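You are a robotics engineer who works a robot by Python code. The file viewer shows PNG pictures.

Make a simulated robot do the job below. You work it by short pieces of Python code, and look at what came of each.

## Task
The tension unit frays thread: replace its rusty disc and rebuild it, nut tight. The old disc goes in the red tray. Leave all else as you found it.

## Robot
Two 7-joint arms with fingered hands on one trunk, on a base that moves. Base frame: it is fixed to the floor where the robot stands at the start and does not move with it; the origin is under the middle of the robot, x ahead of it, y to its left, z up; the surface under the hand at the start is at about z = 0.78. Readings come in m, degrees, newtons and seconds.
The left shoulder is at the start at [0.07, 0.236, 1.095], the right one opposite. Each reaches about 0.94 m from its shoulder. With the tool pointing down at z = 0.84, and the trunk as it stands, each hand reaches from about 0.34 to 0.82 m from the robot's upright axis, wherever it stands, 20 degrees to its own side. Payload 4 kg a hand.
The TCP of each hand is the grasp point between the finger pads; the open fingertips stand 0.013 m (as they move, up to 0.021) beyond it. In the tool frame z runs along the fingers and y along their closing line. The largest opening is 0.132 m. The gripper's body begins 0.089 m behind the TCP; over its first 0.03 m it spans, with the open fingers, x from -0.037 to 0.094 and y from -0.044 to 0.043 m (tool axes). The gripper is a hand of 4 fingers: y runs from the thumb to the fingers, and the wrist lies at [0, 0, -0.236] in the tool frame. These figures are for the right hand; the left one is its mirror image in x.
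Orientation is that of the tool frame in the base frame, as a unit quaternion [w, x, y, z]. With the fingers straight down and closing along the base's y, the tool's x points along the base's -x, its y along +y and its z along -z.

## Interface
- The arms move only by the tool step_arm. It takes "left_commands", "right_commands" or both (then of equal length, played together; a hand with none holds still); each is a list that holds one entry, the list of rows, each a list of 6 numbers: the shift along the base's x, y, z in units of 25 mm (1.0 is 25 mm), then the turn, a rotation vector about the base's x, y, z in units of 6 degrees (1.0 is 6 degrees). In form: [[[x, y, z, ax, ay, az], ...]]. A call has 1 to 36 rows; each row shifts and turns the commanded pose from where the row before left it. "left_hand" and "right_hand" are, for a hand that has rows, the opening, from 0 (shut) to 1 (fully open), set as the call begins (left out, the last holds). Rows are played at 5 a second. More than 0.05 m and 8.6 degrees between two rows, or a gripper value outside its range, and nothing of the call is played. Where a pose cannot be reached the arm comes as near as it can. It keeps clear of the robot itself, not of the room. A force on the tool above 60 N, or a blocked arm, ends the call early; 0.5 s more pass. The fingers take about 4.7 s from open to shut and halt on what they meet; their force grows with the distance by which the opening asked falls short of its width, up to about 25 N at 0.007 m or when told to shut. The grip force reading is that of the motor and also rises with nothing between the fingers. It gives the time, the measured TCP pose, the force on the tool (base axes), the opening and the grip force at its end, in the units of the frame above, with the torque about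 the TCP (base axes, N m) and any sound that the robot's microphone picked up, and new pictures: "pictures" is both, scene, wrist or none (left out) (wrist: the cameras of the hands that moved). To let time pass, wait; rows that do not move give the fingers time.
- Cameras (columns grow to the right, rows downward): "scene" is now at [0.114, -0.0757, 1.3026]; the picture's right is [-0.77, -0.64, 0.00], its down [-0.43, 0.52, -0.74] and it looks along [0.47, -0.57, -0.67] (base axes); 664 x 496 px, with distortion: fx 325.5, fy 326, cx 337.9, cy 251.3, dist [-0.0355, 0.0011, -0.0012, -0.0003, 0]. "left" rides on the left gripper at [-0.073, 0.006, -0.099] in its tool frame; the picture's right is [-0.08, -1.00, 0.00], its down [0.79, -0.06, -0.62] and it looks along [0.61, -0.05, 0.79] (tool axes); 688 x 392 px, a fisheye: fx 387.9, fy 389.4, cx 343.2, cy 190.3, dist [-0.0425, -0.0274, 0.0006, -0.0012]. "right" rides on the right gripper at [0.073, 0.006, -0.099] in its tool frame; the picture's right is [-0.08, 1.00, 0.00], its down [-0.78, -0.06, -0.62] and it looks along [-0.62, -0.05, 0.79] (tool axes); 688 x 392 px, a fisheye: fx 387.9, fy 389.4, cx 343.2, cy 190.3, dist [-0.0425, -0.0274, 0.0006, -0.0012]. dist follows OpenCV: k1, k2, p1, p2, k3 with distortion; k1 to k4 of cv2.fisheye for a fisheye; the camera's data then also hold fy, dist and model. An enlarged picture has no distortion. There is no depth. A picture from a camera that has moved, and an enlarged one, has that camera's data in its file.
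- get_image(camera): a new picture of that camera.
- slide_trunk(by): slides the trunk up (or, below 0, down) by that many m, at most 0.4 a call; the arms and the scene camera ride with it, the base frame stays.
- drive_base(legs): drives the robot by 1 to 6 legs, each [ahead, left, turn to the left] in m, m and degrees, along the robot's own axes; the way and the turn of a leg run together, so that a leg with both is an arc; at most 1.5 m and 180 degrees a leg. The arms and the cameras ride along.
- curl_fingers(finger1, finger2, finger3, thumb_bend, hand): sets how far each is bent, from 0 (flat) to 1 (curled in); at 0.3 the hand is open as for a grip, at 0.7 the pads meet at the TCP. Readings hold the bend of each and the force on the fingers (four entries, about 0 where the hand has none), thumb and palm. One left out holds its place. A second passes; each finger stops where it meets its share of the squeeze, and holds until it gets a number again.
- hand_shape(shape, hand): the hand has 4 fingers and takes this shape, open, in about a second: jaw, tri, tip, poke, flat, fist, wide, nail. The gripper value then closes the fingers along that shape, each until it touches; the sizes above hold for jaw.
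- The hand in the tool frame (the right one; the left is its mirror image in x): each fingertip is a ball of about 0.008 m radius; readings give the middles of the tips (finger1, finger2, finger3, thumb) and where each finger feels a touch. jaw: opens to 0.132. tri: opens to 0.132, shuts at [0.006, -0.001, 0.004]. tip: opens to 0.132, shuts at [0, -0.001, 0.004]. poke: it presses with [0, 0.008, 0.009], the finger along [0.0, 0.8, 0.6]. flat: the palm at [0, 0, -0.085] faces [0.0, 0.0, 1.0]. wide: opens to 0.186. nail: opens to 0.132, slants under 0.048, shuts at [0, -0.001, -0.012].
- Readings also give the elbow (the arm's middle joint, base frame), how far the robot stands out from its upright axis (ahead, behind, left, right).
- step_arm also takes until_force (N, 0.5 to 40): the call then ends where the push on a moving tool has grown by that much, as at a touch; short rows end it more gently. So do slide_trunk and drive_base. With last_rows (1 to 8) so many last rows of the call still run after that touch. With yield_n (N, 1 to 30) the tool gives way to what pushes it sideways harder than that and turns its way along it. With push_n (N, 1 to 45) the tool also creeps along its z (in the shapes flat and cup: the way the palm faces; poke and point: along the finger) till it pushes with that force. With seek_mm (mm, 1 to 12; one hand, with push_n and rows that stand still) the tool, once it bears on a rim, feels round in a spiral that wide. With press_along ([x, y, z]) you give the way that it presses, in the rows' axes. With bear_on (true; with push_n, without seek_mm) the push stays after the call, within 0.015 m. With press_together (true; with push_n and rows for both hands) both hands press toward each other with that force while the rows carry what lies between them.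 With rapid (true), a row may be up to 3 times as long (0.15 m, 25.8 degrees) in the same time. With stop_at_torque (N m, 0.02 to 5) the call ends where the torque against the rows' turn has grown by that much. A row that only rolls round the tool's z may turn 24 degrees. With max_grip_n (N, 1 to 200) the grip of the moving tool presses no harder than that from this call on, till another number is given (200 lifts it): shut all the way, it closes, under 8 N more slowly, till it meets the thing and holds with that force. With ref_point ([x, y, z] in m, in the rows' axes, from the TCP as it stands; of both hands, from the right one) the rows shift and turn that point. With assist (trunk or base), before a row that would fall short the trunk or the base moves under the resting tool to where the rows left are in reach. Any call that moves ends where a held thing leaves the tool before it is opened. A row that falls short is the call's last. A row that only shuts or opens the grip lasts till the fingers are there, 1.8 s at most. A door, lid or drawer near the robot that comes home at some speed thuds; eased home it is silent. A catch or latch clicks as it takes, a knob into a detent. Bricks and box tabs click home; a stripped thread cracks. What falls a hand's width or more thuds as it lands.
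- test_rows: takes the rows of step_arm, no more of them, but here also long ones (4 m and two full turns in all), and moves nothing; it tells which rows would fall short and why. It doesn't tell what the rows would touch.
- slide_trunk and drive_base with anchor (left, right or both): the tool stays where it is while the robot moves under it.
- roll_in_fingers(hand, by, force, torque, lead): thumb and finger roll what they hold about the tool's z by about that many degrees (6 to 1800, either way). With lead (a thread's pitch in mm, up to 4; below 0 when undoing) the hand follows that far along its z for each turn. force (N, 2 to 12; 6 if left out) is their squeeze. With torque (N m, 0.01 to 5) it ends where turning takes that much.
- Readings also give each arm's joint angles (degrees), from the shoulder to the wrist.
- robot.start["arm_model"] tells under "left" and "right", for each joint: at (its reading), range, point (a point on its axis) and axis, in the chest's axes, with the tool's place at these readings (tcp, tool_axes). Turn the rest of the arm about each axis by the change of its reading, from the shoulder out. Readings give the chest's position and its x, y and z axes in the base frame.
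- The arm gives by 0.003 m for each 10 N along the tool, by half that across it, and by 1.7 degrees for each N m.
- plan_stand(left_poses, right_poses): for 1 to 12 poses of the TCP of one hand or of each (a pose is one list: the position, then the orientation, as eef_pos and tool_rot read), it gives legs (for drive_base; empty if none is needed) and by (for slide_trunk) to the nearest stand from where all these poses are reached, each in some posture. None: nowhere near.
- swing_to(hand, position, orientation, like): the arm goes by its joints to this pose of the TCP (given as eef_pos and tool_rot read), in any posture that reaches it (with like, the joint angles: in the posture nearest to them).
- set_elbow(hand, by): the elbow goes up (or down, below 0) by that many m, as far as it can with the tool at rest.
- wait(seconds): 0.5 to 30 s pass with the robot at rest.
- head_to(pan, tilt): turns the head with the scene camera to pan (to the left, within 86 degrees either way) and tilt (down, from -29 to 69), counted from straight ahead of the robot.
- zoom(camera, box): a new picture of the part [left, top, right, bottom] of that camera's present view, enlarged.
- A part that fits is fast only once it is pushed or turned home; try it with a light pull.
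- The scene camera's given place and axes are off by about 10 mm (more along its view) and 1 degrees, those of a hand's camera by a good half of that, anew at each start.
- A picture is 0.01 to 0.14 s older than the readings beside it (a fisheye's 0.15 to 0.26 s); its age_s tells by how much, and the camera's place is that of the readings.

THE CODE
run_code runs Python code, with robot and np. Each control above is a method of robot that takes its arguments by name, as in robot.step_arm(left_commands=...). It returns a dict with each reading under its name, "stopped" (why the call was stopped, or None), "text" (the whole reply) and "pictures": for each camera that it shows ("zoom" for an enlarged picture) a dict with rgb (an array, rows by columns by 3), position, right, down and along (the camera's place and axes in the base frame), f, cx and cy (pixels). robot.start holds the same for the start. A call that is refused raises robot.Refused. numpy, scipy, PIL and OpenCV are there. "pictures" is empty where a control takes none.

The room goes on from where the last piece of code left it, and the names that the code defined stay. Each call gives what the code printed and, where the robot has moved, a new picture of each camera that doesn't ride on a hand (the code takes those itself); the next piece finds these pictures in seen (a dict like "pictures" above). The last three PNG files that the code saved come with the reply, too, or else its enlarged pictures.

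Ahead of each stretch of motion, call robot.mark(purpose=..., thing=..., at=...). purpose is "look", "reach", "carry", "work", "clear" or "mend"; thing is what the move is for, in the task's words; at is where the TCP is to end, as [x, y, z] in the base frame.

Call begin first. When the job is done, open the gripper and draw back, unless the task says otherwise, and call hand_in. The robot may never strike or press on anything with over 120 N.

Request:
begin()

```text
The code runs in /workdir/runs/start0.
time: 0.0
left_eef_pos: [0.485, -0.0088, 1.0211]
left_tool_rot: [-0.001, 0.0, 1.0, 0.001]
left_wrist_force: [0.5, -0.1, -0.1]
left_wrist_torque: [0.0, -0.01, -0.01]
left_opening: 0.1318
left_grip_force: 0.1
left_shape: jaw
left_bend: [0.3, 0.3, 0.3, 0.3]
left_finger forces: [0.0, 0.1, 0.1, 0.0, 0.0, 0.0]
left_fingertips: [[-0.0237, 0.0748, 0.0048], [-0.0002, 0.0731, 0.0049], [0.0222, 0.0743, 0.0051], [0.0006, -0.0752, 0.0038]]
left_joint angles: [131.5, 7.1, -103.4, 89.0, -83.7, 41.2, -100.8]
left_elbow: [0.3345, 0.249, 1.3215]
right_eef_pos: [0.3687, -0.5634, 0.991]
right_tool_rot: [-0.001, 0.0, 1.0, 0.0]
right_wrist_force: [-0.4, -0.2, -0.6]
right_wrist_torque: [0.04, 0.02, 0.01]
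right_opening: 0.1319
right_grip_force: 0.1
right_shape: jaw
right_bend: [0.3, 0.3, 0.3, 0.3]
right_finger forces: [0.0, 0.2, 0.0, 0.0, 0.1, 0.0]
right_fingertips: [[0.0224, 0.0739, 0.0053], [0.0005, 0.0745, 0.0052], [-0.0232, 0.0741, 0.0053], [0.0001, -0.0754, 0.0041]]
right_joint angles: [6.9, 126.3, -6.4, 101.4, -83.8, 35.6, 9.0]
right_elbow: [0.0742, -0.5197, 1.2993]
trunk travel left (down, up): [-0.574, 0.366]
robot x, y, heading: [0.0017, -0.0003, 0.3]
stands out: [0.586, 0.288, 0.312, 0.651]
chest position: [0.0026, -0.0028, 1.0934]
chest axes: [[1.0, 0.0, -0.0027], [0.0, 1.0, 0.0019], [0.0027, -0.0019, 1.0]]
head pan, tilt: [-50.4, 41.9]
at 0 s; pictures: scene
```

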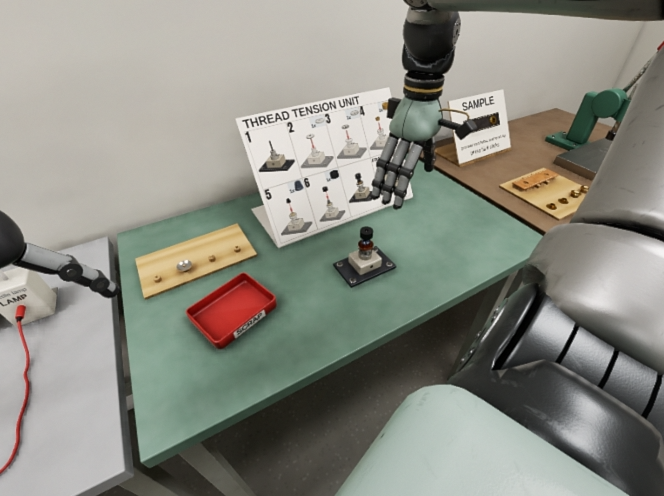

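```python
from PIL import Image
import cv2, json
def save(p,name):
    Image.fromarray(p['rgb']).save(name)
z1=robot.zoom(camera='scene',box=[230,80,420,250]); save(z1['pictures']['zoom'],'a.png')
z2=robot.zoom(camera='scene',box=[320,215,410,295]); save(z2['pictures']['zoom'],'b.png')
z3=robot.zoom(camera='scene',box=[130,210,270,310]); save(z3['pictures']['zoom'],'c.png')
print(z1['text']); print({k:(v if k!='rgb' else v.shape) for k,v in z1['pictures']['zoom'].items()})
print(robot.start.keys()); print(robot.start['arm_model'])
print({k:(v if k!='rgb' else v.shape) for k,v in robot.start['pictures']['scene'].items()})
```

```text
2.90 times; it has an f, cx and cy of its own
{'position': array([ 0.114 , -0.0757,  1.3026]), 'right': array([-0.7711, -0.6368,  0.0009]), 'down': array([-0.4272,  0.5163, -0.7423]), 'along': array([ 0.4722, -0.5727, -0.6701]), 'f': 943.2, 'cx': 369.8, 'cy': 501.4, 'age_s': 0.037, 'rgb': (498, 664, 3)}
dict_keys(['stopped', 'text', 'time', 'left_eef_pos', 'left_tool_rot', 'left_wrist_force', 'left_wrist_torque', 'left_opening', 'left_grip_force', 'left_shape', 'left_bend', 'left_finger forces', 'left_fingertips', 'left_joint angles', 'left_elbow', 'right_eef_pos', 'right_tool_rot', 'right_wrist_force', 'right_wrist_torque', 'right_opening', 'right_grip_force', 'right_shape', 'right_bend', 'right_finger forces', 'right_fingertips', 'right_joint angles', 'right_elbow', 'trunk travel left (down, up)', 'robot x, y, heading', 'stands out', 'chest position', 'chest axes', 'head pan, tilt', 'pictures', 'arm_model'])
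{'left': {'at': [131.53, 7.13, -103.44, 88.95, -83.66, 41.17, -100.81], 'range': [[-66.0, 170.0], [-23.0, 147.0], [-147.0, 147.0], [2.0, 144.0], [-84.0, 84.0], [-115.0, 115.0], [-172.0, 172.0]], 'point': [[0.067, 0.1644, 0.0001], [0.067, 0.2376, 0.0], [0.1442, 0.2507, 0.0688], [0.3321, 0.2509, 0.2263], [0.4276, -0.0144, 0.2248], [0.4786, -0.0049, 0.1659], [0.4788, -0.005, 0.1109]], 'axis': [[0.0, -1.0, 0.0019], [-0.6651, 0.0014, 0.7468], [-0.741, -0.1254, -0.6597], [0.6253, 0.2292, -0.7459], [-0.7364, -0.143, -0.6613], [-0.1876, 0.9822, -0.0036], [-0.0045, 0.0028, 1.0]], 'slides': [False, False, False, False, False, False, False], 'tcp': [0.4797, -0.0055, -0.0704], 'tool_axes': [[-1.0, 0.0, -0.0045], [0.0, 1.0, -0.0028], [0.0045, -0.0028, -1.0]]}, 'right': {'at': [6.93, 126.34, -6.41, 101.38, -83.83, 35.57, 9.05], 'range': [[-66.0, 170.0], [-23.0, 147.0], [-147.0, 147.0], [2.0, 144.0], [-84.0, 84.0], [-115.0, 115.0], [-172.0, 172.0]], 'point': [[0.067, -0.1602, 0.0008], [0.067, -0.2334, 0.0009], [0.0594, -0.3172, 0.0623], [0.0729, -0.5149, 0.2068], [0.3548, -0.5138, 0.2017], [0.3622, -0.559, 0.138], [0.3625, -0.5592, 0.083]], 'axis': [[0.0, -1.0, 0.0019], [-0.9924, -0.0002, -0.1233], [-0.0731, -0.8044, 0.5896], [0.0121, 0.5904, 0.807], [0.1251, -0.8016, 0.5846], [0.9876, 0.1568, 0.0037], [0.0042, -0.003, -1.0]], 'slides': [False, False, False, False, False, False, False], 'tcp': [0.3632, -0.5597, -0.0983], 'tool_axes': [[-1.0, 0.0004, -0.0042], [0.0005, 1.0, -0.003], [0.0042, -0.003, -1.0]]}}
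{'position': array([ 0.114 , -0.0757,  1.3026]), 'right': array([-0.7711, -0.6368,  0.0009]), 'down': array([-0.4272,  0.5163, -0.7423]), 'along': array([ 0.4722, -0.5727, -0.6701]), 'f': 325.5, 'cx': 337.9, 'cy': 251.3, 'fy': 326.0, 'dist': array([-0.0355,  0.0011, -0.0012, -0.0003,  0.    ]), 'model': 'radial', 'age_s': 0.037, 'rgb': (496, 664, 3)}
at 0 s; pictures: a.png, b.png, c.png
```

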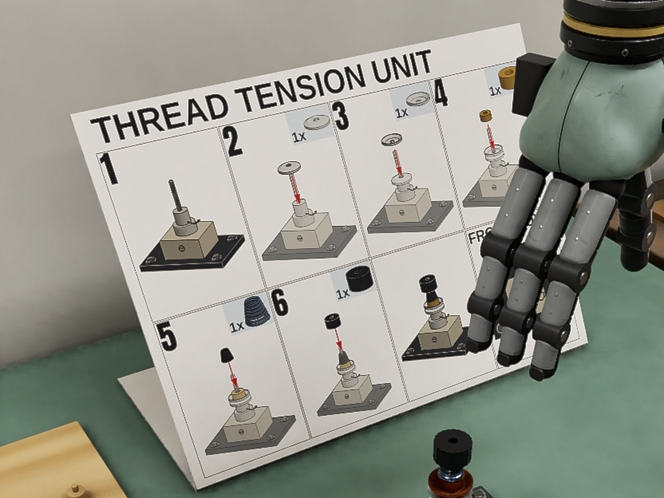

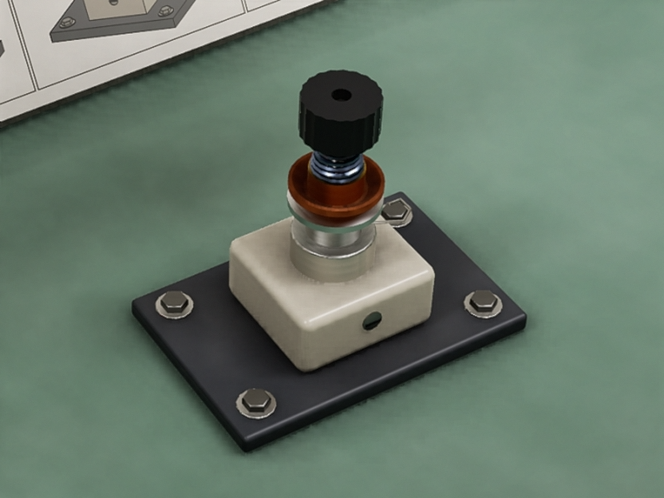

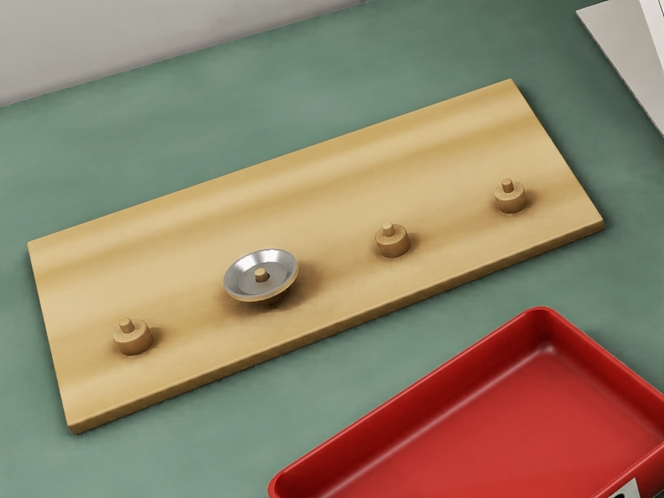

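```python
z1=robot.zoom(camera='scene',box=[285,105,395,185]); save(z1['pictures']['zoom'],'a.png')
z2=robot.zoom(camera='scene',box=[340,222,392,266]); save(z2['pictures']['zoom'],'b.png')
r=robot.get_image(camera='right'); save(r['pictures']['right'],'c.png')
print({k:(v if k!='rgb' else v.shape) for k,v in r['pictures']['right'].items()})
```

```text
{'position': array([ 0.2954, -0.5575,  1.0894]), 'right': array([7.680e-02, 9.971e-01, 2.000e-04]), 'down': array([ 0.7858, -0.0605,  0.6156]), 'along': array([ 0.6137, -0.047 , -0.7881]), 'f': 387.9, 'cx': 343.2, 'cy': 190.3, 'fy': 389.4, 'dist': array([-0.0425, -0.0274,  0.0006, -0.0012]), 'model': 'fisheye', 'age_s': 0.172, 'rgb': (392, 688, 3)}
at 0 s; pictures: a.png, b.png, c.png
```

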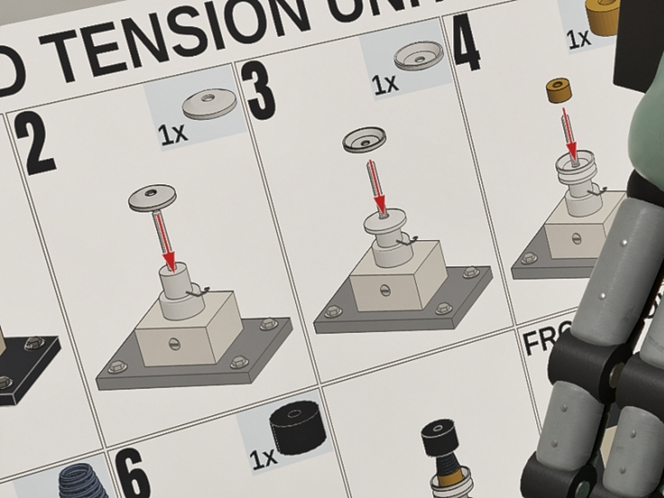

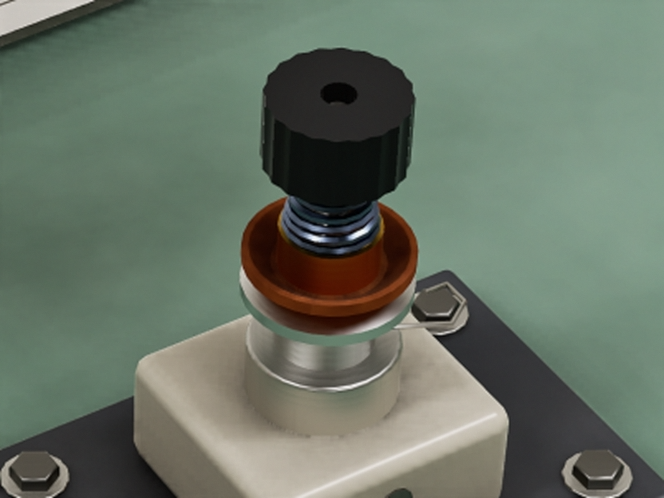

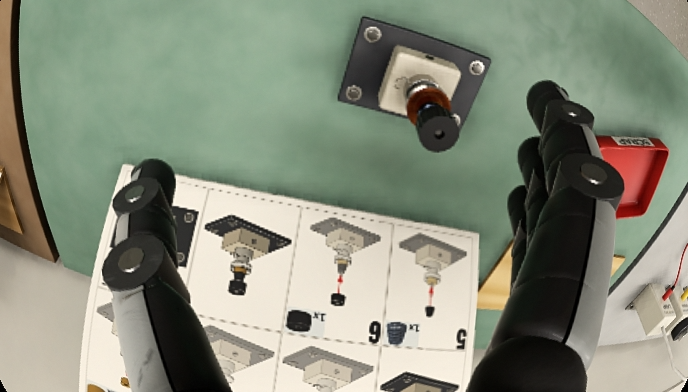

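```python
R0=r['pictures']['right']; S0=robot.start['pictures']['scene']
ZS_unit=z2['pictures']['zoom']
z1=robot.zoom(camera='right',box=[150,180,310,330]); Image.fromarray(z1['pictures']['zoom']['rgb'][::-1,::-1]).save('a.png')
z2=robot.zoom(camera='right',box=[270,200,490,392]); Image.fromarray(z2['pictures']['zoom']['rgb'][::-1,::-1]).save('b.png')
z3=robot.zoom(camera='right',box=[370,40,490,160]); save(z3['pictures']['zoom'],'c.png')
ZR_unit=z3['pictures']['zoom']
for z in (ZS_unit,ZR_unit): print({k:(v if k!='rgb' else v.shape) for k,v in z.items()})
```

```text
{'position': array([ 0.114 , -0.0757,  1.3026]), 'right': array([-0.7711, -0.6368,  0.0009]), 'down': array([-0.4272,  0.5163, -0.7423]), 'along': array([ 0.4722, -0.5727, -0.6701]), 'f': 3686.7, 'cx': 13.1, 'cy': 331.6, 'age_s': 0.037, 'rgb': (498, 664, 3)}
{'position': array([ 0.2954, -0.5575,  1.0894]), 'right': array([7.680e-02, 9.971e-01, 2.000e-04]), 'down': array([ 0.7858, -0.0605,  0.6156]), 'along': array([ 0.6137, -0.047 , -0.7881]), 'f': 1917.7, 'cx': -132.9, 'cy': 837.4, 'age_s': 0.172, 'rgb': (688, 688, 3)}
at 0 s; pictures: a.png, b.png, c.png
```

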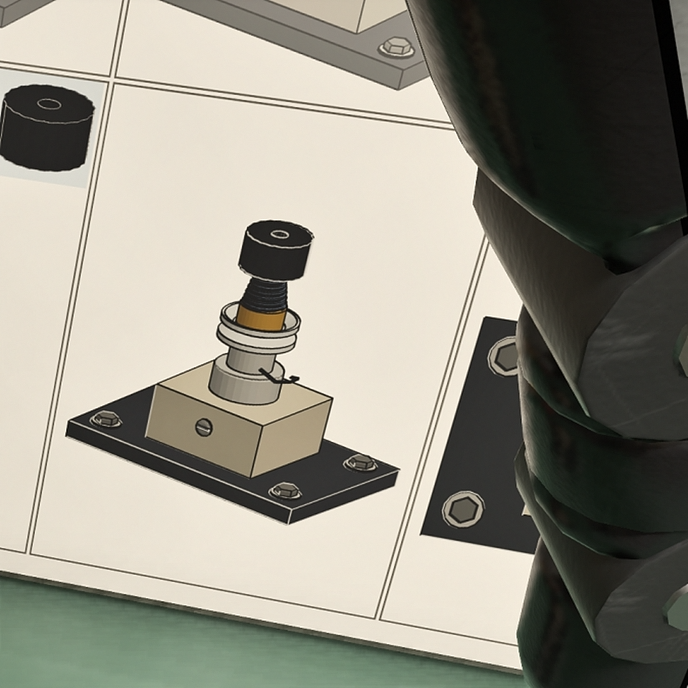

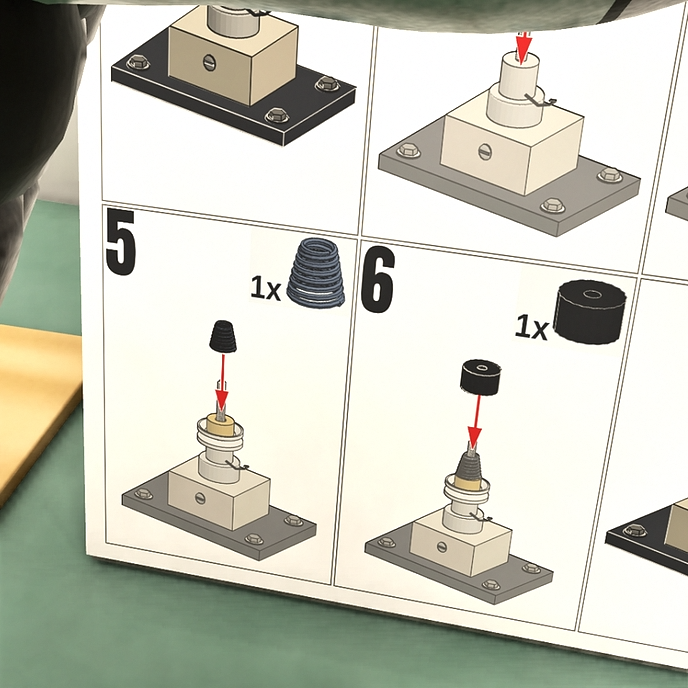

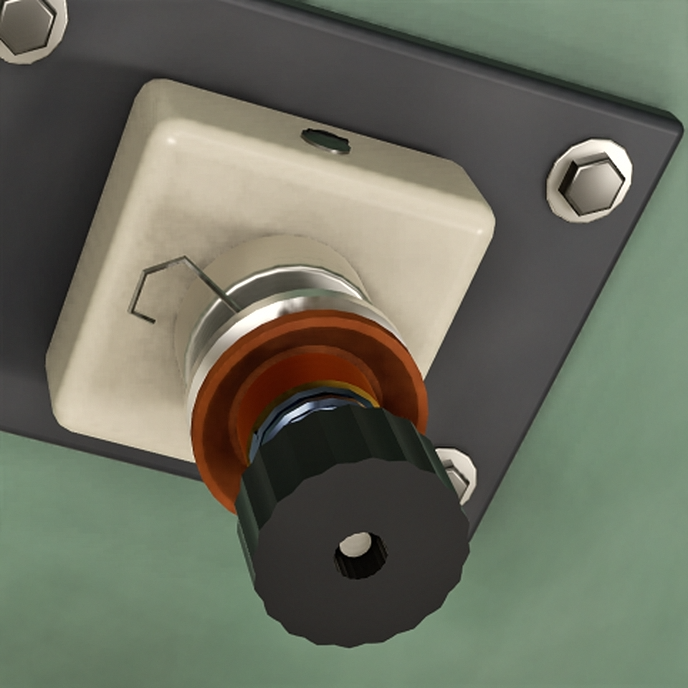

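```python
def ray(p,u,v):
    if 'dist' in p and p.get('dist') is not None:
        K=np.array([[p['f'],0,p['cx']],[0,p.get('fy',p['f']),p['cy']],[0,0,1.]])
        pt=np.array([[[u,v]]],float)
        if p['model']=='fisheye': x,y=cv2.fisheye.undistortPoints(pt,K,np.array(p['dist'],float))[0,0]
        else: x,y=cv2.undistortPoints(pt,K,np.array(p['dist'],float))[0,0]
    else: x=(u-p['cx'])/p['f']; y=(v-p['cy'])/p['f']
    d=x*np.array(p['right'])+y*np.array(p['down'])+np.array(p['along'])
    return np.array(p['position'],float),d/np.linalg.norm(d)
def tri(*rays):
    A=np.zeros((3,3));b=np.zeros(3)
    for o,d in rays:
        M=np.eye(3)-np.outer(d,d);A+=M;b+=M@o
    X=np.linalg.solve(A,b)
    return X,[float(np.linalg.norm(np.cross(X-o,d))) for o,d in rays]
def onz(p,u,v,z):
    o,d=ray(p,u,v);return o+d*(z-o[2])/d[2]
def proj(p,X):
    X=np.array(X,float)-p['position'];x,y,z=X@p['right'],X@p['down'],X@p['along']
    if 'dist' in p:
        K=np.array([[p['f'],0,p['cx']],[0,p.get('fy',p['f']),p['cy']],[0,0,1.]])
        if p['model']=='fisheye': return cv2.fisheye.projectPoints(np.array([[[x,y,z]]]),np.zeros(3),np.zeros(3),K,np.array(p['dist'],float))[0][0,0]
        return cv2.projectPoints(np.array([[[x,y,z]]]),np.zeros(3),np.zeros(3),K,np.array(p['dist'],float))[0][0,0]
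    return np.array([p['cx']+p['f']*x/z,p['cy']+p['f']*y/z])
np.set_printoptions(precision=4,suppress=True)
print('nut top',tri(ray(ZS_unit,338.5,92.5),ray(ZR_unit,360.5,554)))
zs=robot.zoom(camera='scene',box=[320,215,410,295])['pictures']['zoom']; ZS_base=zs
# bolts
for n,a,b in [('bolt +y,-x',(256,399),(478,68)),('bolt -y,-x',(483,299),(373.5,34.5)),('bolt -y,+x',(396,208),(353,93))]:
    print(n,tri(ray(zs,*a),ray(R0,*b)))
zb=robot.zoom(camera='scene',box=[130,210,270,310])['pictures']['zoom']; ZS_board=zb
for n,a in [('p1',(126,322)),('p2',(261,271)),('p3',(389,227)),('p4',(507,182))]:
    print(n,onz(zb,*a,0.80))
for a in [(28,242),(70,428),(605,222),(512,79)]: print('board',onz(zb,*a,0.786))
for a in [(186,311),(219,343),(277,299),(245,272)]: print('tray',onz(S0,*a,0.80))
for a in [(278,247),(412,207),(250,209),(141,463),(541,237),(116,234)]: print('card/table',onz(S0,*a,0.78))
l=robot.get_image(camera='left')['pictures']['left']; L0=l; save(l,'a.png')
save(robot.zoom(camera='scene',box=[165,248,205,280])['pictures']['zoom'],'b.png')
save(robot.zoom(camera='scene',box=[430,80,620,230])['pictures']['zoom'],'c.png')
```

```text
nut top (array([ 0.4025, -0.5107,  0.8967]), [0.00546214528362532, 0.005462145283625628])
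bolt +y,-x (array([ 0.3953, -0.4578,  0.8014]), [0.007128806646705301, 0.0071288066467053105])
bolt -y,-x (array([ 0.3625, -0.5427,  0.8059]), [0.009315529744519135, 0.009315529744519244])
bolt -y,+x (array([ 0.4096, -0.5602,  0.8103]), [0.007463060113061971, 0.007463060113061922])
p1 [ 0.7194 -0.1955  0.8   ]
p2 [ 0.702  -0.2531  0.8   ]
p3 [ 0.6817 -0.3098  0.8   ]
p4 [ 0.6645 -0.3675  0.8   ]
board [ 0.8264 -0.1953  0.786 ]
board [ 0.6936 -0.1508  0.786 ]
board [ 0.6166 -0.3881  0.786 ]
board [ 0.7497 -0.4325  0.786 ]
tray [ 0.5844 -0.186   0.8   ]
tray [ 0.4761 -0.185   0.8   ]
tray [ 0.4714 -0.3192  0.8   ]
tray [ 0.5802 -0.326   0.8   ]
card/table [ 0.6045 -0.4414  0.78  ]
card/table [ 0.4396 -0.7999  0.78  ]
card/table [ 0.7847 -0.5014  0.78  ]
card/table [0.4121 0.0006 0.78  ]
card/table [ 0.1163 -0.8952  0.78  ]
card/table [ 0.9663 -0.2074  0.78  ]
at 0 s; pictures: a.png, b.png, c.png
```

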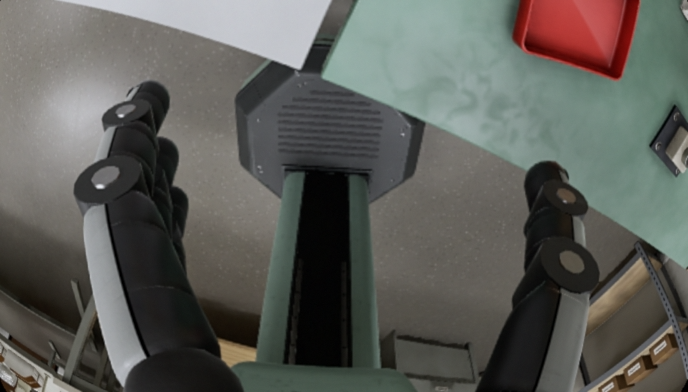

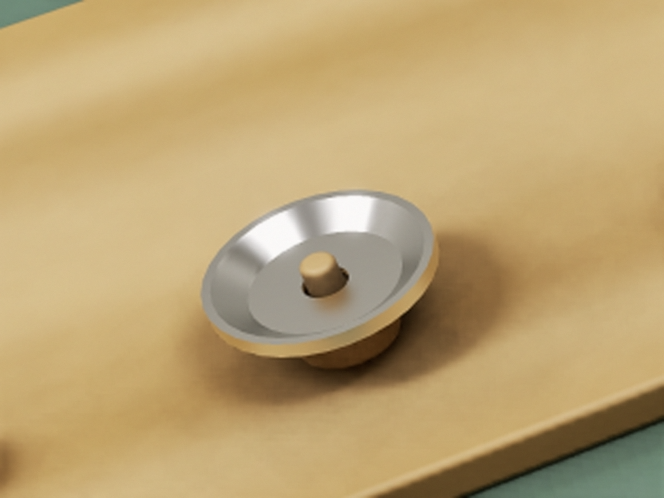

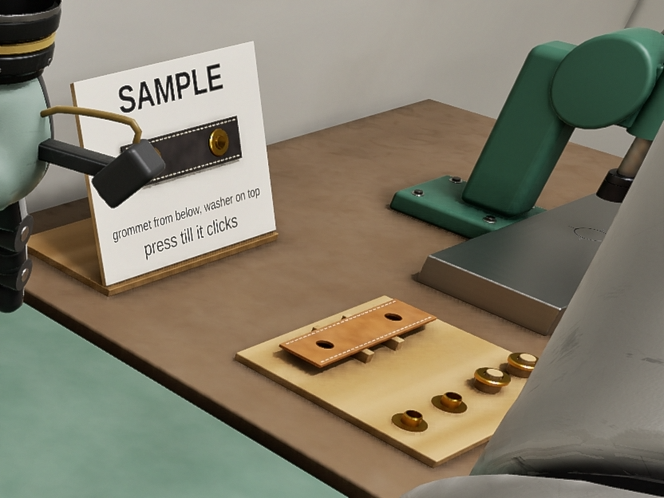

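```python
from scipy.spatial.transform import Rotation as Rot
st=robot.start
print(st['right_eef_pos'],st['right_tool_rot'],st['right_fingertips'])
p0=np.array(st['right_eef_pos'])
for yaw in (0,-20,-40):
    pts=[(0.40,-0.51,0.93),(0.40,-0.51,0.84),(0.40,-0.51,0.92),(0.67,-0.37,0.86),(0.67,-0.37,0.80),(0.73,-0.195,0.80),(0.53,-0.25,0.80)]
    rows=[];q=p0
    for i,p in enumerate(pts):
        rows.append(list((np.array(p)-q)/0.025)+[0,0,yaw/6 if i==0 else 0]);q=np.array(p)
    t=robot.test_rows(right_commands=[rows]);print(yaw,t['text'])
print(t.keys())
ims=[]
for n,b in [('p1',[143,266,173,290]),('p3',[197,247,227,271]),('p4',[223,237,253,261])]:
    z=robot.zoom(camera='scene',box=b)['pictures']['zoom']; globals()['ZS_'+n]=z; ims.append(z['rgb'][100:400,180:480]); print(z['f'],z['cx'],z['cy'])
Image.fromarray(np.hstack(ims)).save('a.png')
ZR_th0=robot.zoom(camera='right',box=[100,130,210,240])['pictures']['zoom'];save(ZR_th0,'b.png')
ZR_f0=robot.zoom(camera='right',box=[470,70,620,220])['pictures']['zoom'];save(ZR_f0,'c.png')
```

```text
[0.3687, -0.5634, 0.991] [-0.001, 0.0, 1.0, 0.0] [[0.0224, 0.0739, 0.0053], [0.0005, 0.0745, 0.0052], [-0.0232, 0.0741, 0.0053], [0.0001, -0.0754, 0.0041]]
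0 right hand would fall short: row 4, 5, 6, 7 (row 4: joint 1, 2 at its end (1 is at the shoulder); short by 0.024 m and 0.0 degrees; another posture of the arm reaches the last pose; with assist the robot looks for a place from which the rows are in reach)
right fingertips at the last pose, as now bent (base frame): [[0.506, -0.175, 0.797], [0.529, -0.175, 0.797], [0.552, -0.175, 0.797], [0.529, -0.324, 0.798]]
-20 right hand would fall short: row 4, 5, 6, 7 (row 4: joint 1, 2 at its end (1 is at the shoulder); short by 0.029 m and 0.0 degrees; another posture of the arm reaches the last pose; with assist the robot looks for a place from which the rows are in reach)
right fingertips at the last pose, as now bent (base frame): [[0.533, -0.172, 0.797], [0.554, -0.18, 0.797], [0.576, -0.187, 0.797], [0.503, -0.32, 0.798]]
-40 right hand would fall short: row 4, 5, 6, 7 (row 4: joint 1, 2 at its end (1 is at the shoulder); short by 0.023 m and 0.0 degrees; another posture of the arm reaches the last pose; with assist the robot looks for a place from which the rows are in reach)
right fingertips at the last pose, as now bent (base frame): [[0.559, -0.178, 0.797], [0.576, -0.192, 0.797], [0.594, -0.207, 0.797], [0.481, -0.307, 0.798]]
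dict_keys(['stopped', 'text', 'right hand would fall short', 'right fingertips at the last pose, as now bent (base frame)', 'pictures'])
4754.9 2990.5 -147.6
4754.9 2181.5 135.3
4754.9 1795.9 281.5
at 0 s; pictures: scene, a.png, b.png, c.png
```

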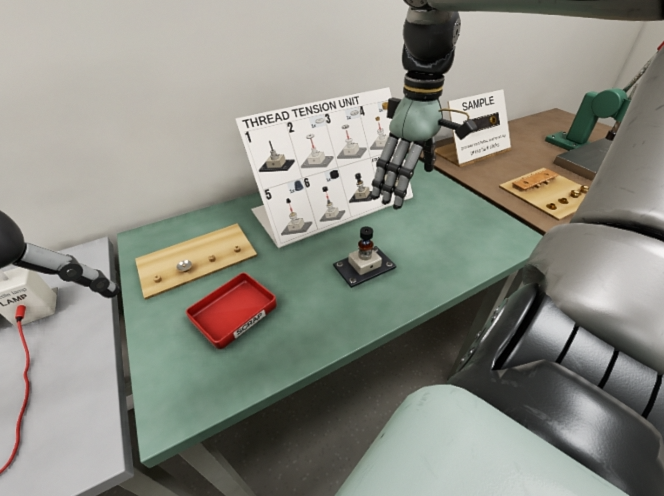

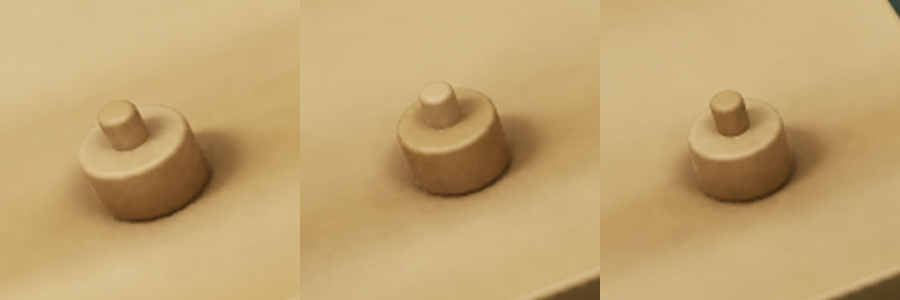

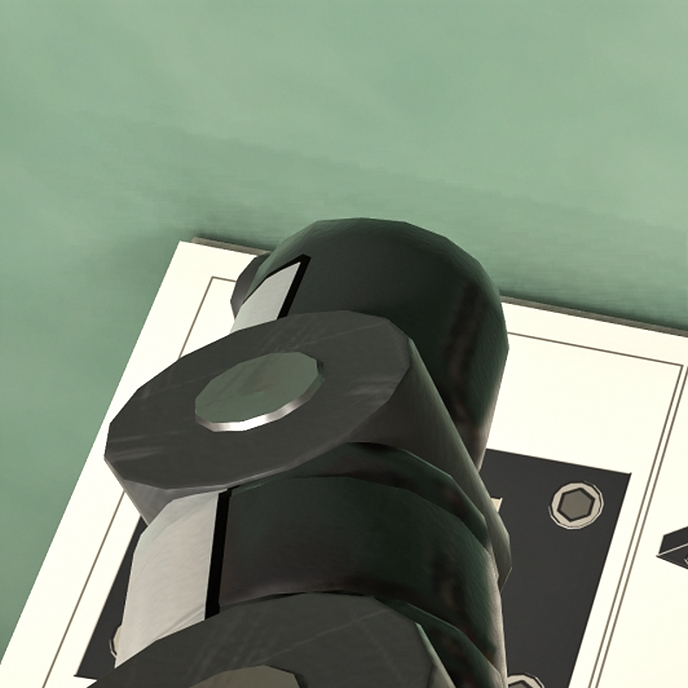

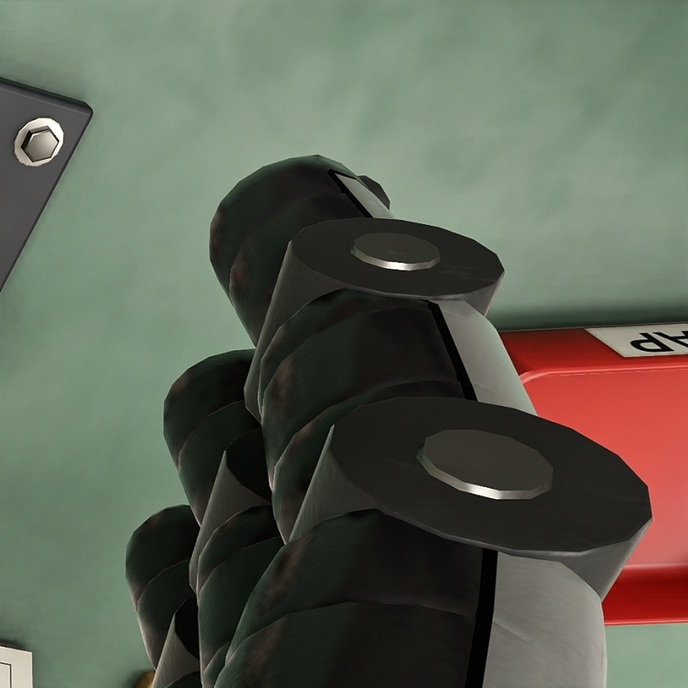

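```python
from scipy.optimize import least_squares
AM=st['arm_model']['right']
def fk(q,chest=np.array(st['chest position']),cax=np.array(st['chest axes']),full=False):
    R=np.eye(3);t=np.zeros(3);pts=[]
    for i in range(7):
        a=np.array(AM['axis'][i]);a=a/np.linalg.norm(a);p=np.array(AM['point'][i])
        pts.append(R@p+t)
        Ri=Rot.from_rotvec(a*np.radians(q[i]-AM['at'][i])).as_matrix()
        t=t+R@(p-Ri@p);R=R@Ri
    P=R@np.array(AM['tcp'])+t;T=R@np.array(AM['tool_axes']).T
    C=cax.T
    if full: return chest+C@P,C@T,[chest+C@p for p in pts]
    return chest+C@P,C@T
def Rdown(yaw): return Rot.from_euler('z',yaw,degrees=True).as_matrix()@np.diag([-1.,1,-1])
rg=np.array(AM['range'])
def ik(P,T,q0,**k):
    def f(q):
        p,t=fk(q,**k);return np.r_[(p-P)*1000,Rot.from_matrix(t@T.T).as_rotvec()*300,(q-q0)*0.002]
    s=least_squares(f,np.clip(q0,rg[:,0]+.01,rg[:,1]-.01),bounds=(rg[:,0],rg[:,1]))
    return s.x,np.linalg.norm(s.fun[:6])
np.set_printoptions(precision=3,suppress=True,linewidth=160)
rng=np.random.default_rng(0)
for P in [(0.40,-0.51,0.92),(0.40,-0.51,0.84),(0.67,-0.37,0.80),(0.73,-0.195,0.80),(0.53,-0.25,0.80)]:
    print(P);sol=[]
    for k in range(14):
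        q,e=ik(np.array(P),Rdown(-20),rng.uniform(rg[:,0],rg[:,1]))
        if e<0.5: sol.append(q)
    for q in sorted(sol,key=lambda q:q[0]): print('   ',q.round(0),fk(q,full=True)[2][3])
def quat(R):
    x,y,z,w=Rot.from_matrix(R).as_quat();return [w,x,y,z]
print(robot.plan_stand(right_poses=[list(p)+quat(Rdown(-20)) for p in pts])['text'])
```

```text
(0.4, -0.51, 0.92)
    [ -7. 145. -20. 113. -39.  39.  56.] [ 0.134 -0.443  1.367]
    [ -4. 118.   5. 109. -81.  26.  43.] [ 0.113 -0.543  1.254]
    [ -4. 121.   1. 109. -76.  28.  44.] [ 0.112 -0.533  1.272]
    [115.  -7.  91. 108.  84.  24.  98.] [ 0.385 -0.222  1.241]
(0.4, -0.51, 0.84)
    [-10. 113.   1. 111. -72.  18.  46.] [ 0.125 -0.556  1.222]
    [-10. 120.  -5. 112. -63.  21.  48.] [ 0.131 -0.539  1.256]
    [104.  -7.  93. 109.  84.  12.  97.] [ 0.409 -0.226  1.175]
    [104.  -7.  93. 109.  84.  12.  97.] [ 0.409 -0.226  1.175]
    [147.  13. 138. 115.  15.  31.  76.] [ 0.271 -0.335  1.361]
    [155.  23. 147. 116.  -4.  31.  69.] [ 0.228 -0.385  1.367]
(0.67, -0.37, 0.8)
    [ 98.  -4. 107.  44.  84.  17. 160.] [ 0.417 -0.239  1.13 ]
    [ 98.  -4. 107.  44.  84.  17. 160.] [ 0.417 -0.239  1.13 ]
    [ 98.  -4. 107.  44.  84.  17. 160.] [ 0.417 -0.239  1.13 ]
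    [  99.   29. -110.   44.  -84.   17.   35.] [ 0.385 -0.381  1.13 ]
    [  99.   29. -110.   44.  -84.   17.   35.] [ 0.385 -0.381  1.13 ]
    [ 101.   29. -118.   47.  -80.   22.   38.] [ 0.384 -0.381  1.142]
    [114.   1. 147.  63.  44.  45. 129.] [ 0.398 -0.258  1.21 ]
    [114.   1. 147.  63.  44.  45. 129.] [ 0.398 -0.258  1.21 ]
(0.73, -0.195, 0.8)
    [  59.   -3.   -2.   51.   -1. -110.  -66.] [ 0.383 -0.217  0.942]
    [  60.   -2.   -7.   50.   14. -110.  -78.] [ 0.385 -0.218  0.945]
(0.53, -0.25, 0.8)
    [-54. 147.  39. 105. -54.  21.  85.] [ 0.329 -0.409  1.25 ]
    [-54. 147.  39. 105. -54.  21.  85.] [ 0.329 -0.409  1.25 ]
    [ 101.   44. -102.  100.  -84.    7.   76.] [ 0.337 -0.456  1.139]
    [ 101.   44. -102.  100.  -84.    7.   76.] [ 0.337 -0.456  1.139]
    [ 102.   44. -103.  100.  -84.    7.   76.] [ 0.337 -0.455  1.141]
    [ 111.   42. -117.  102.  -75.   12.   78.] [ 0.334 -0.447  1.179]
legs: [[0.075, 0.0, 0.0]]
by: 0.0
at 0 s; pictures: scene
```

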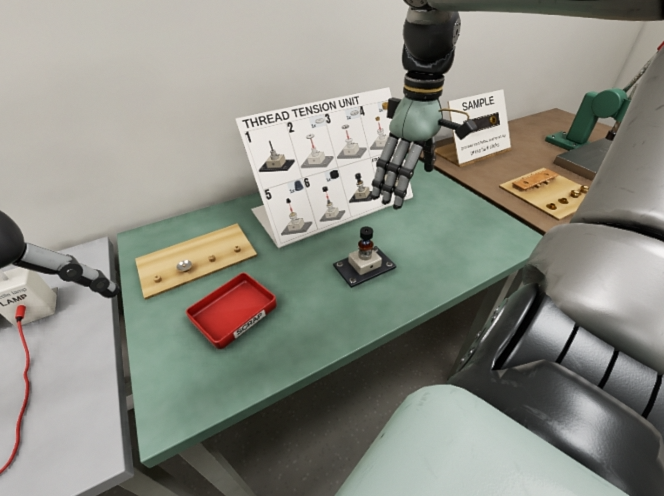

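```python
import time
AX=[np.array(a)/np.linalg.norm(a) for a in AM['axis']];PT=[np.array(p) for p in AM['point']]
def rod(a,th):
    K=np.array([[0,-a[2],a[1]],[a[2],0,-a[0]],[-a[1],a[0],0]]);return np.eye(3)+np.sin(th)*K+(1-np.cos(th))*K@K
TA=np.array(AM['tool_axes']).T;TC=np.array(AM['tcp']);AT=np.array(AM['at'])
def fkj(q):
    R=np.eye(3);t=np.zeros(3);ps=[];ax=[]
    for i in range(7):
        ps.append(R@PT[i]+t);ax.append(R@AX[i]);Ri=rod(AX[i],np.radians(q[i]-AT[i]));t=t+R@(PT[i]-Ri@PT[i]);R=R@Ri
    P=R@TC+t;ax=np.array(ax);ps=np.array(ps)
    return P,R@TA,np.vstack([np.cross(ax,P-ps).T,ax.T*0.3])
def ikm(P,T,q,m):
    lo=rg[:,0]+m;hi=rg[:,1]-m;lo[3]=20;q=np.clip(q,lo,hi)
    for it in range(40):
        p,t,J=fkj(q);E=T@t.T;e=np.r_[P-p,0.15*np.array([E[2,1]-E[1,2],E[0,2]-E[2,0],E[1,0]-E[0,1]])]
        if np.linalg.norm(e)<3e-4: return q,True
        w=np.ones(7)
        for k in range(3):
            Jw=J*w;d=Jw.T@np.linalg.solve(Jw@Jw.T+1e-5*np.eye(6),e)
            bad=((q<=lo)&(d<0))|((q>=hi)&(d>0))
            if not bad.any():break
            w[bad]=0
        d=np.degrees(d);d*=min(1,15/np.abs(d).max());q=np.clip(q+d,lo,hi)
    return q,False
TG=[(0.405,-0.51,0.93),(0.405,-0.51,0.84),(0.53,-0.25,0.80),(0.67,-0.37,0.87),(0.67,-0.37,0.80),(0.725,-0.195,0.86),(0.725,-0.195,0.80)]
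def okstand(x,y,h,dz,m,verbose=False,yaw=0):
    C=rod([0,0,1],np.radians(h));o=np.array([x,y,1.0934+dz]);q=AT.copy()
    for P in TG:
        q,ok=ikm(C.T@(np.array(P)-o),C.T@Rdown(yaw),q,m)
        if verbose:print(P,q.round(0),ok)
        if not ok:return False
    return True
t0=time.time()
for (x,y) in [(0,0),(0.05,-0.02),(0.08,0),(0.05,-0.1),(0.05,0.08)]:
    for dz in (-0.06,0,0.06):
        out=[]
        for h in (0,10,20,30,40,50,60):
            best=-1
            for m in (0,4,8,12):
                if okstand(x,y,h,dz,m):best=m
                else:break
            out.append(best)
        print(x,y,dz,out)
print(time.time()-t0)
```

```text
0 0 -0.06 [-1, -1, 0, 0, -1, -1, -1]
0 0 0 [-1, -1, 4, 4, -1, -1, -1]
0 0 0.06 [-1, 0, 4, 4, -1, -1, 0]
0.05 -0.02 -0.06 [-1, -1, 0, -1, -1, -1, -1]
0.05 -0.02 0 [-1, -1, 4, -1, -1, -1, -1]
0.05 -0.02 0.06 [-1, 8, 4, 0, -1, -1, -1]
0.08 0 -0.06 [-1, 0, 0, -1, -1, -1, -1]
0.08 0 0 [-1, 0, 4, -1, -1, -1, -1]
0.08 0 0.06 [-1, 0, 0, -1, -1, 0, -1]
0.05 -0.1 -0.06 [-1, -1, 0, -1, -1, -1, -1]
0.05 -0.1 0 [-1, -1, 0, -1, -1, -1, -1]
0.05 -0.1 0.06 [-1, 0, 0, -1, -1, -1, 0]
0.05 0.08 -0.06 [-1, 0, 4, -1, -1, -1, -1]
0.05 0.08 0 [-1, 0, 8, 0, -1, -1, -1]
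0.05 0.08 0.06 [-1, 0, 8, 0, -1, 4, -1]
1.2651329040527344
at 0 s; pictures: none, as the robot has not moved
```

```python
for a in [(0,0,20,0,4),(0,0,30,0,4),(0,0,40,0,0),(0.05,-0.02,20,0.03,4),(0.05,-0.02,30,0,0)]:
    print(a);okstand(*a,verbose=True)
def path(pts,n=0.04):
    out=[]
    for a,b in zip(pts[:-1],pts[1:]):
        a=np.array(a);b=np.array(b);k=int(np.ceil(np.linalg.norm(b-a)/n))
        out+=[a+(b-a)*(i+1)/k for i in range(k)]
    return out
def okstand2(x,y,h,dz,m,yaw=0,verbose=False):
    C=rod([0,0,1],np.radians(h));o=np.array([x,y,1.0934+dz]);q=AT.copy()
    for P in path([o+C@TC]+TG):
        q,ok=ikm(C.T@(np.array(P)-o),C.T@Rdown(yaw),q,m)
        if verbose and (not ok or any(np.allclose(P,t) for t in TG)):print(P,q.round(0),ok)
        if not ok:return False
    return True
for (x,y) in [(0,0),(0.05,-0.02),(0.08,0),(0.05,0.08),(0.1,0.08)]:
    for dz in (-0.06,0,0.06):
        out=[]
        for h in (0,10,15,20,25,30,40):
            best=-1
            for m in (0,3,6,9,12,15):
                if okstand2(x,y,h,dz,m):best=m
                else:break
            out.append(best)
        print(x,y,dz,out)
```

```text
(0, 0, 20, 0, 4)
(0.405, -0.51, 0.93) [ 42. 132. -48. 113. -79.  28.  16.] True
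(0.405, -0.51, 0.84) [ 46. 126. -63. 116. -70.  17.  19.] True
(0.53, -0.25, 0.8) [-32. 116.  19. 119. -66.  12.  63.] True
(0.67, -0.37, 0.87) [-38. 127.  16.  78. -68.  33.  32.] True
(0.67, -0.37, 0.8) [-46. 124.  18.  79. -60.  28.  36.] True
(0.725, -0.195, 0.86) [-57. 143.  35.  69. -67.  36.  47.] True
(0.725, -0.195, 0.8) [-62. 143.  32.  71. -59.  33.  52.] True
(0, 0, 30, 0, 4)
(0.405, -0.51, 0.93) [ 52. 143. -63. 112. -80.  28.   9.] True
(0.405, -0.51, 0.84) [ 59. 138. -77. 115. -72.  17.  12.] True
(0.53, -0.25, 0.8) [ 22. 102. -27. 124. -80.   7.  59.] True
(0.67, -0.37, 0.87) [-13. 112.  -0.  81. -80.  23.  26.] True
(0.67, -0.37, 0.8) [-20. 107.   1.  82. -73.  19.  28.] True
(0.725, -0.195, 0.86) [-44. 129.  23.  80. -68.  31.  48.] True
(0.725, -0.195, 0.8) [-51. 127.  25.  80. -61.  27.  51.] True
(0, 0, 40, 0, 0)
(0.405, -0.51, 0.93) [ 56. 147. -73. 102. -84.  27.  -0.] False
(0.05, -0.02, 20, 0.03, 4)
(0.405, -0.51, 0.93) [ 51. 137. -57. 125. -76.  24.  19.] True
(0.405, -0.51, 0.84) [ 54. 131. -73. 126. -67.  12.  21.] True
(0.53, -0.25, 0.8) [-33. 116.  16. 129. -62.   5.  71.] True
(0.67, -0.37, 0.87) [-30. 120.  12.  94. -67.  24.  40.] True
(0.67, -0.37, 0.8) [-40. 119.  14.  93. -59.  20.  42.] True
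(0.725, -0.195, 0.86) [-52. 140.  31.  87. -59.  30.  60.] True
(0.725, -0.195, 0.8) [-59. 140.  31.  86. -54.  26.  62.] True
(0.05, -0.02, 30, 0, 0)
(0.405, -0.51, 0.93) [ 59. 147. -64. 120. -84.  26.  10.] False
0 0 -0.06 [-1, -1, -1, 3, 3, 0, -1]
0 0 0 [-1, -1, -1, 3, 6, 3, -1]
0 0 0.06 [-1, -1, 0, 0, 3, 6, -1]
0.05 -0.02 -0.06 [-1, -1, 0, 3, -1, -1, -1]
0.05 -0.02 0 [-1, -1, 0, 6, 3, -1, -1]
0.05 -0.02 0.06 [-1, 0, -1, 3, -1, 0, -1]
0.08 0 -0.06 [-1, 0, 3, 0, -1, -1, -1]
0.08 0 0 [-1, 0, 6, 3, -1, -1, -1]
0.08 0 0.06 [-1, 0, 3, 3, 0, -1, -1]
0.05 0.08 -0.06 [-1, 0, 6, 3, 0, -1, -1]
0.05 0.08 0 [-1, 0, 9, 6, 3, 0, -1]
0.05 0.08 0.06 [-1, 0, 3, 9, 6, 3, -1]
0.1 0.08 -0.06 [-1, 6, 3, 0, -1, -1, -1]
0.1 0.08 0 [-1, 9, 6, 3, -1, -1, -1]
0.1 0.08 0.06 [0, 0, 9, 6, 0, -1, -1]
at 0 s; pictures: none, as the robot has not moved
```

```python
U=(0.405,-0.51)
tp=[(*U,0.92),(*U,0.84),(*U,0.92),(0.725,-0.195,0.85),(0.725,-0.195,0.80),(*U,0.92),(0.67,-0.37,0.86),(0.67,-0.37,0.80),(*U,0.92),(0.53,-0.25,0.80),(0.705,-0.253,0.84)]
for (x,y,h) in [(0,0,20),(0,0,25),(0.04,0,20),(0.05,0.03,20),(0.06,0.03,15),(0.07,0.04,12)]:
    C=rod([0,0,1],np.radians(h));o=np.array([x,y,0])
    rows=[];q=p0
    for i,p in enumerate([p0]+tp):
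        p=C.T@(np.array(p)-o)
        rows.append(list((p-q)/0.025)+[0,0,-h/6 if i==0 else (-3 if i==1 else 0)]);q=p
    try: print(x,y,h,robot.test_rows(right_commands=[rows])['text'].split('\n')[0])
    except robot.Refused as e: print(e)
```

```text
0 0 20 every row is in reach
0 0 25 every row is in reach
0.04 0 20 every row is in reach
0.05 0.03 20 every row is in reach
0.06 0.03 15 every row is in reach
0.07 0.04 12 every row is in reach
at 0 s; pictures: scene
```

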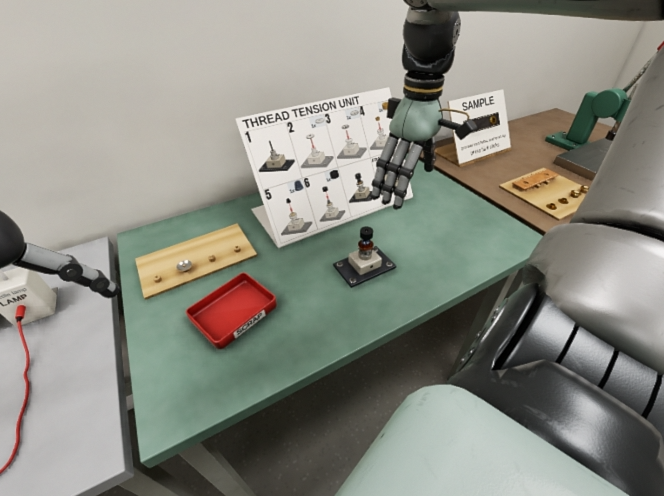

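```python
np.set_printoptions(precision=4,suppress=True,linewidth=160)
LOG=[]
def show(r):
    global last
    last=r;LOG.append(r)
    print('stopped:',r['stopped'],'t',r['time'])
    for k in ('eef_pos','tool_rot','wrist_force','wrist_torque','opening','grip_force','finger forces','fingertips','joint angles'): print(' ',k,r.get('right_'+k))
    ex=[l for l in r['text'].split('\n') if not l.startswith(('left_','time','chest','head','stands','robot x','trunk')) and not any(l.startswith('right_'+k) for k in ('eef_pos','tool_rot','wrist_force:','wrist_torque','opening','grip_force','finger forces','fingertips','joint angles','elbow','bend','shape'))]
    if ex: print('  |',' | '.join(ex))
robot.mark(purpose='reach',thing='tension unit',at=[0.3687,-0.5634,0.991])
r=robot.drive_base(legs=[[0,0,22]],anchor='right');print(r['text']);last=r
R1=robot.get_image(camera='right')['pictures']['right'];save(R1,'a.png')
```

```text
time: 3.6
left_eef_pos: [0.454, 0.1723, 1.0224]
left_tool_rot: [-0.001, -0.189, 0.982, 0.0]
left_wrist_force: [-0.1, 0.4, 0.4]
left_wrist_torque: [0.01, 0.02, -0.03]
left_opening: 0.1318
left_grip_force: 0.1
left_shape: jaw
left_bend: [0.3, 0.3, 0.3, 0.3]
left_finger forces: [0.0, 0.0, 0.0, 0.0, 0.0, 0.0]
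left_fingertips: [[-0.0237, 0.0748, 0.0048], [-0.0002, 0.0731, 0.0049], [0.0222, 0.0743, 0.0051], [0.0006, -0.0752, 0.0038]]
left_joint angles: [131.4, 7.1, -103.6, 88.8, -83.6, 41.2, -101.0]
left_elbow: [0.2199, 0.3548, 1.3219]
right_eef_pos: [0.3656, -0.5652, 0.9918]
right_tool_rot: [-0.002, 0.004, 1.0, 0.001]
right_wrist_force: [0.3, 0.0, 0.3]
right_wrist_torque: [0.0, -0.03, -0.01]
right_opening: 0.1319
right_grip_force: 0.1
right_shape: jaw
right_bend: [0.3, 0.3, 0.3, 0.3]
right_finger forces: [0.0, 0.0, 0.1, 0.1, 0.1, 0.0]
right_fingertips: [[0.0224, 0.0739, 0.0053], [0.0005, 0.0745, 0.0052], [-0.0232, 0.0741, 0.0053], [0.0001, -0.0754, 0.0041]]
right_joint angles: [43.2, 142.0, -51.8, 104.6, -84.7, 35.0, -1.3]
right_elbow: [0.0895, -0.473, 1.2967]
trunk travel left (down, up): [-0.575, 0.365]
robot x, y, heading: [0.0001, 0.0013, 21.9]
stands out: [0.586, 0.288, 0.312, 0.744]
chest position: [0.0018, -0.0011, 1.0939]
chest axes: [[0.9286, 0.3711, -0.0018], [-0.3711, 0.9286, 0.0019], [0.0023, -0.0011, 1.0]]
head pan, tilt: [-50.4, 41.9]
at 4 s; pictures: scene, a.png
```

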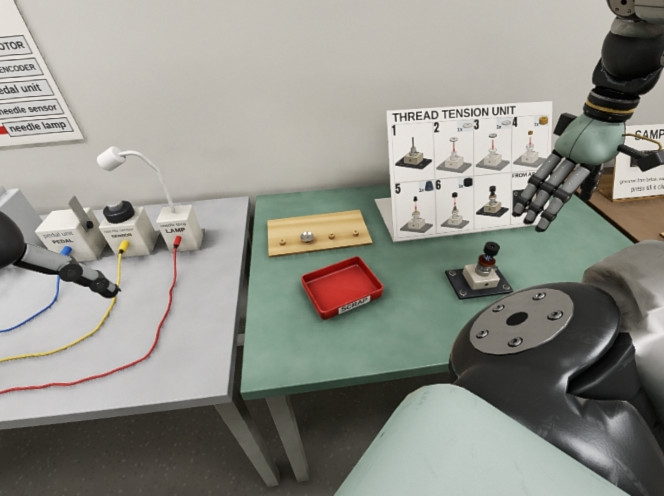

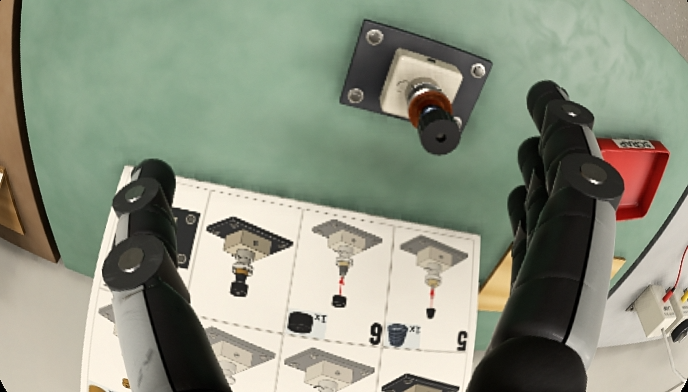

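```python
S1=seen['scene']
def Z(cam,box): return robot.zoom(camera=cam,box=[int(round(b)) for b in box])['pictures']['zoom']
V={}
V['r1_full']=R1
V['r1_unit']=Z('right',[335,5,495,165]);save(V['r1_unit'],'a.png')
V['r1_nut']=Z('right',[400,85,475,160])
V['r1_card']=Z('right',[270,200,490,392])
V['s1_card']=Z('scene',[380,95,560,245]);save(V['s1_card'],'b.png')
V['s1_unit']=Z('scene',[438,236,522,302]);save(V['s1_unit'],'c.png')
V['s1_board']=Z('scene',[262,195,378,275])
print({k:(v if k!='rgb' else v.shape) for k,v in V['r1_unit'].items()})
print({k:(v if k!='rgb' else v.shape) for k,v in V['s1_unit'].items()})
```

```text
{'position': array([ 0.2936, -0.5586,  1.0897]), 'right': array([ 0.0841,  0.9965, -0.0003]), 'down': array([ 0.7861, -0.0662,  0.6144]), 'along': array([ 0.6122, -0.052 , -0.789 ]), 'f': 1383.6, 'cx': 40.1, 'cy': 778.1, 'age_s': 0.195, 'rgb': (688, 688, 3)}
{'position': array([ 0.1327, -0.0285,  1.3036]), 'right': array([-0.4797, -0.8774,  0.0002]), 'down': array([-0.5876,  0.3211, -0.7427]), 'along': array([ 0.6516, -0.3564, -0.6696]), 'f': 2430.4, 'cx': -739.8, 'cy': 114.1, 'age_s': 0.028, 'rgb': (498, 664, 3)}
at 4 s; pictures: a.png, b.png, c.png
```

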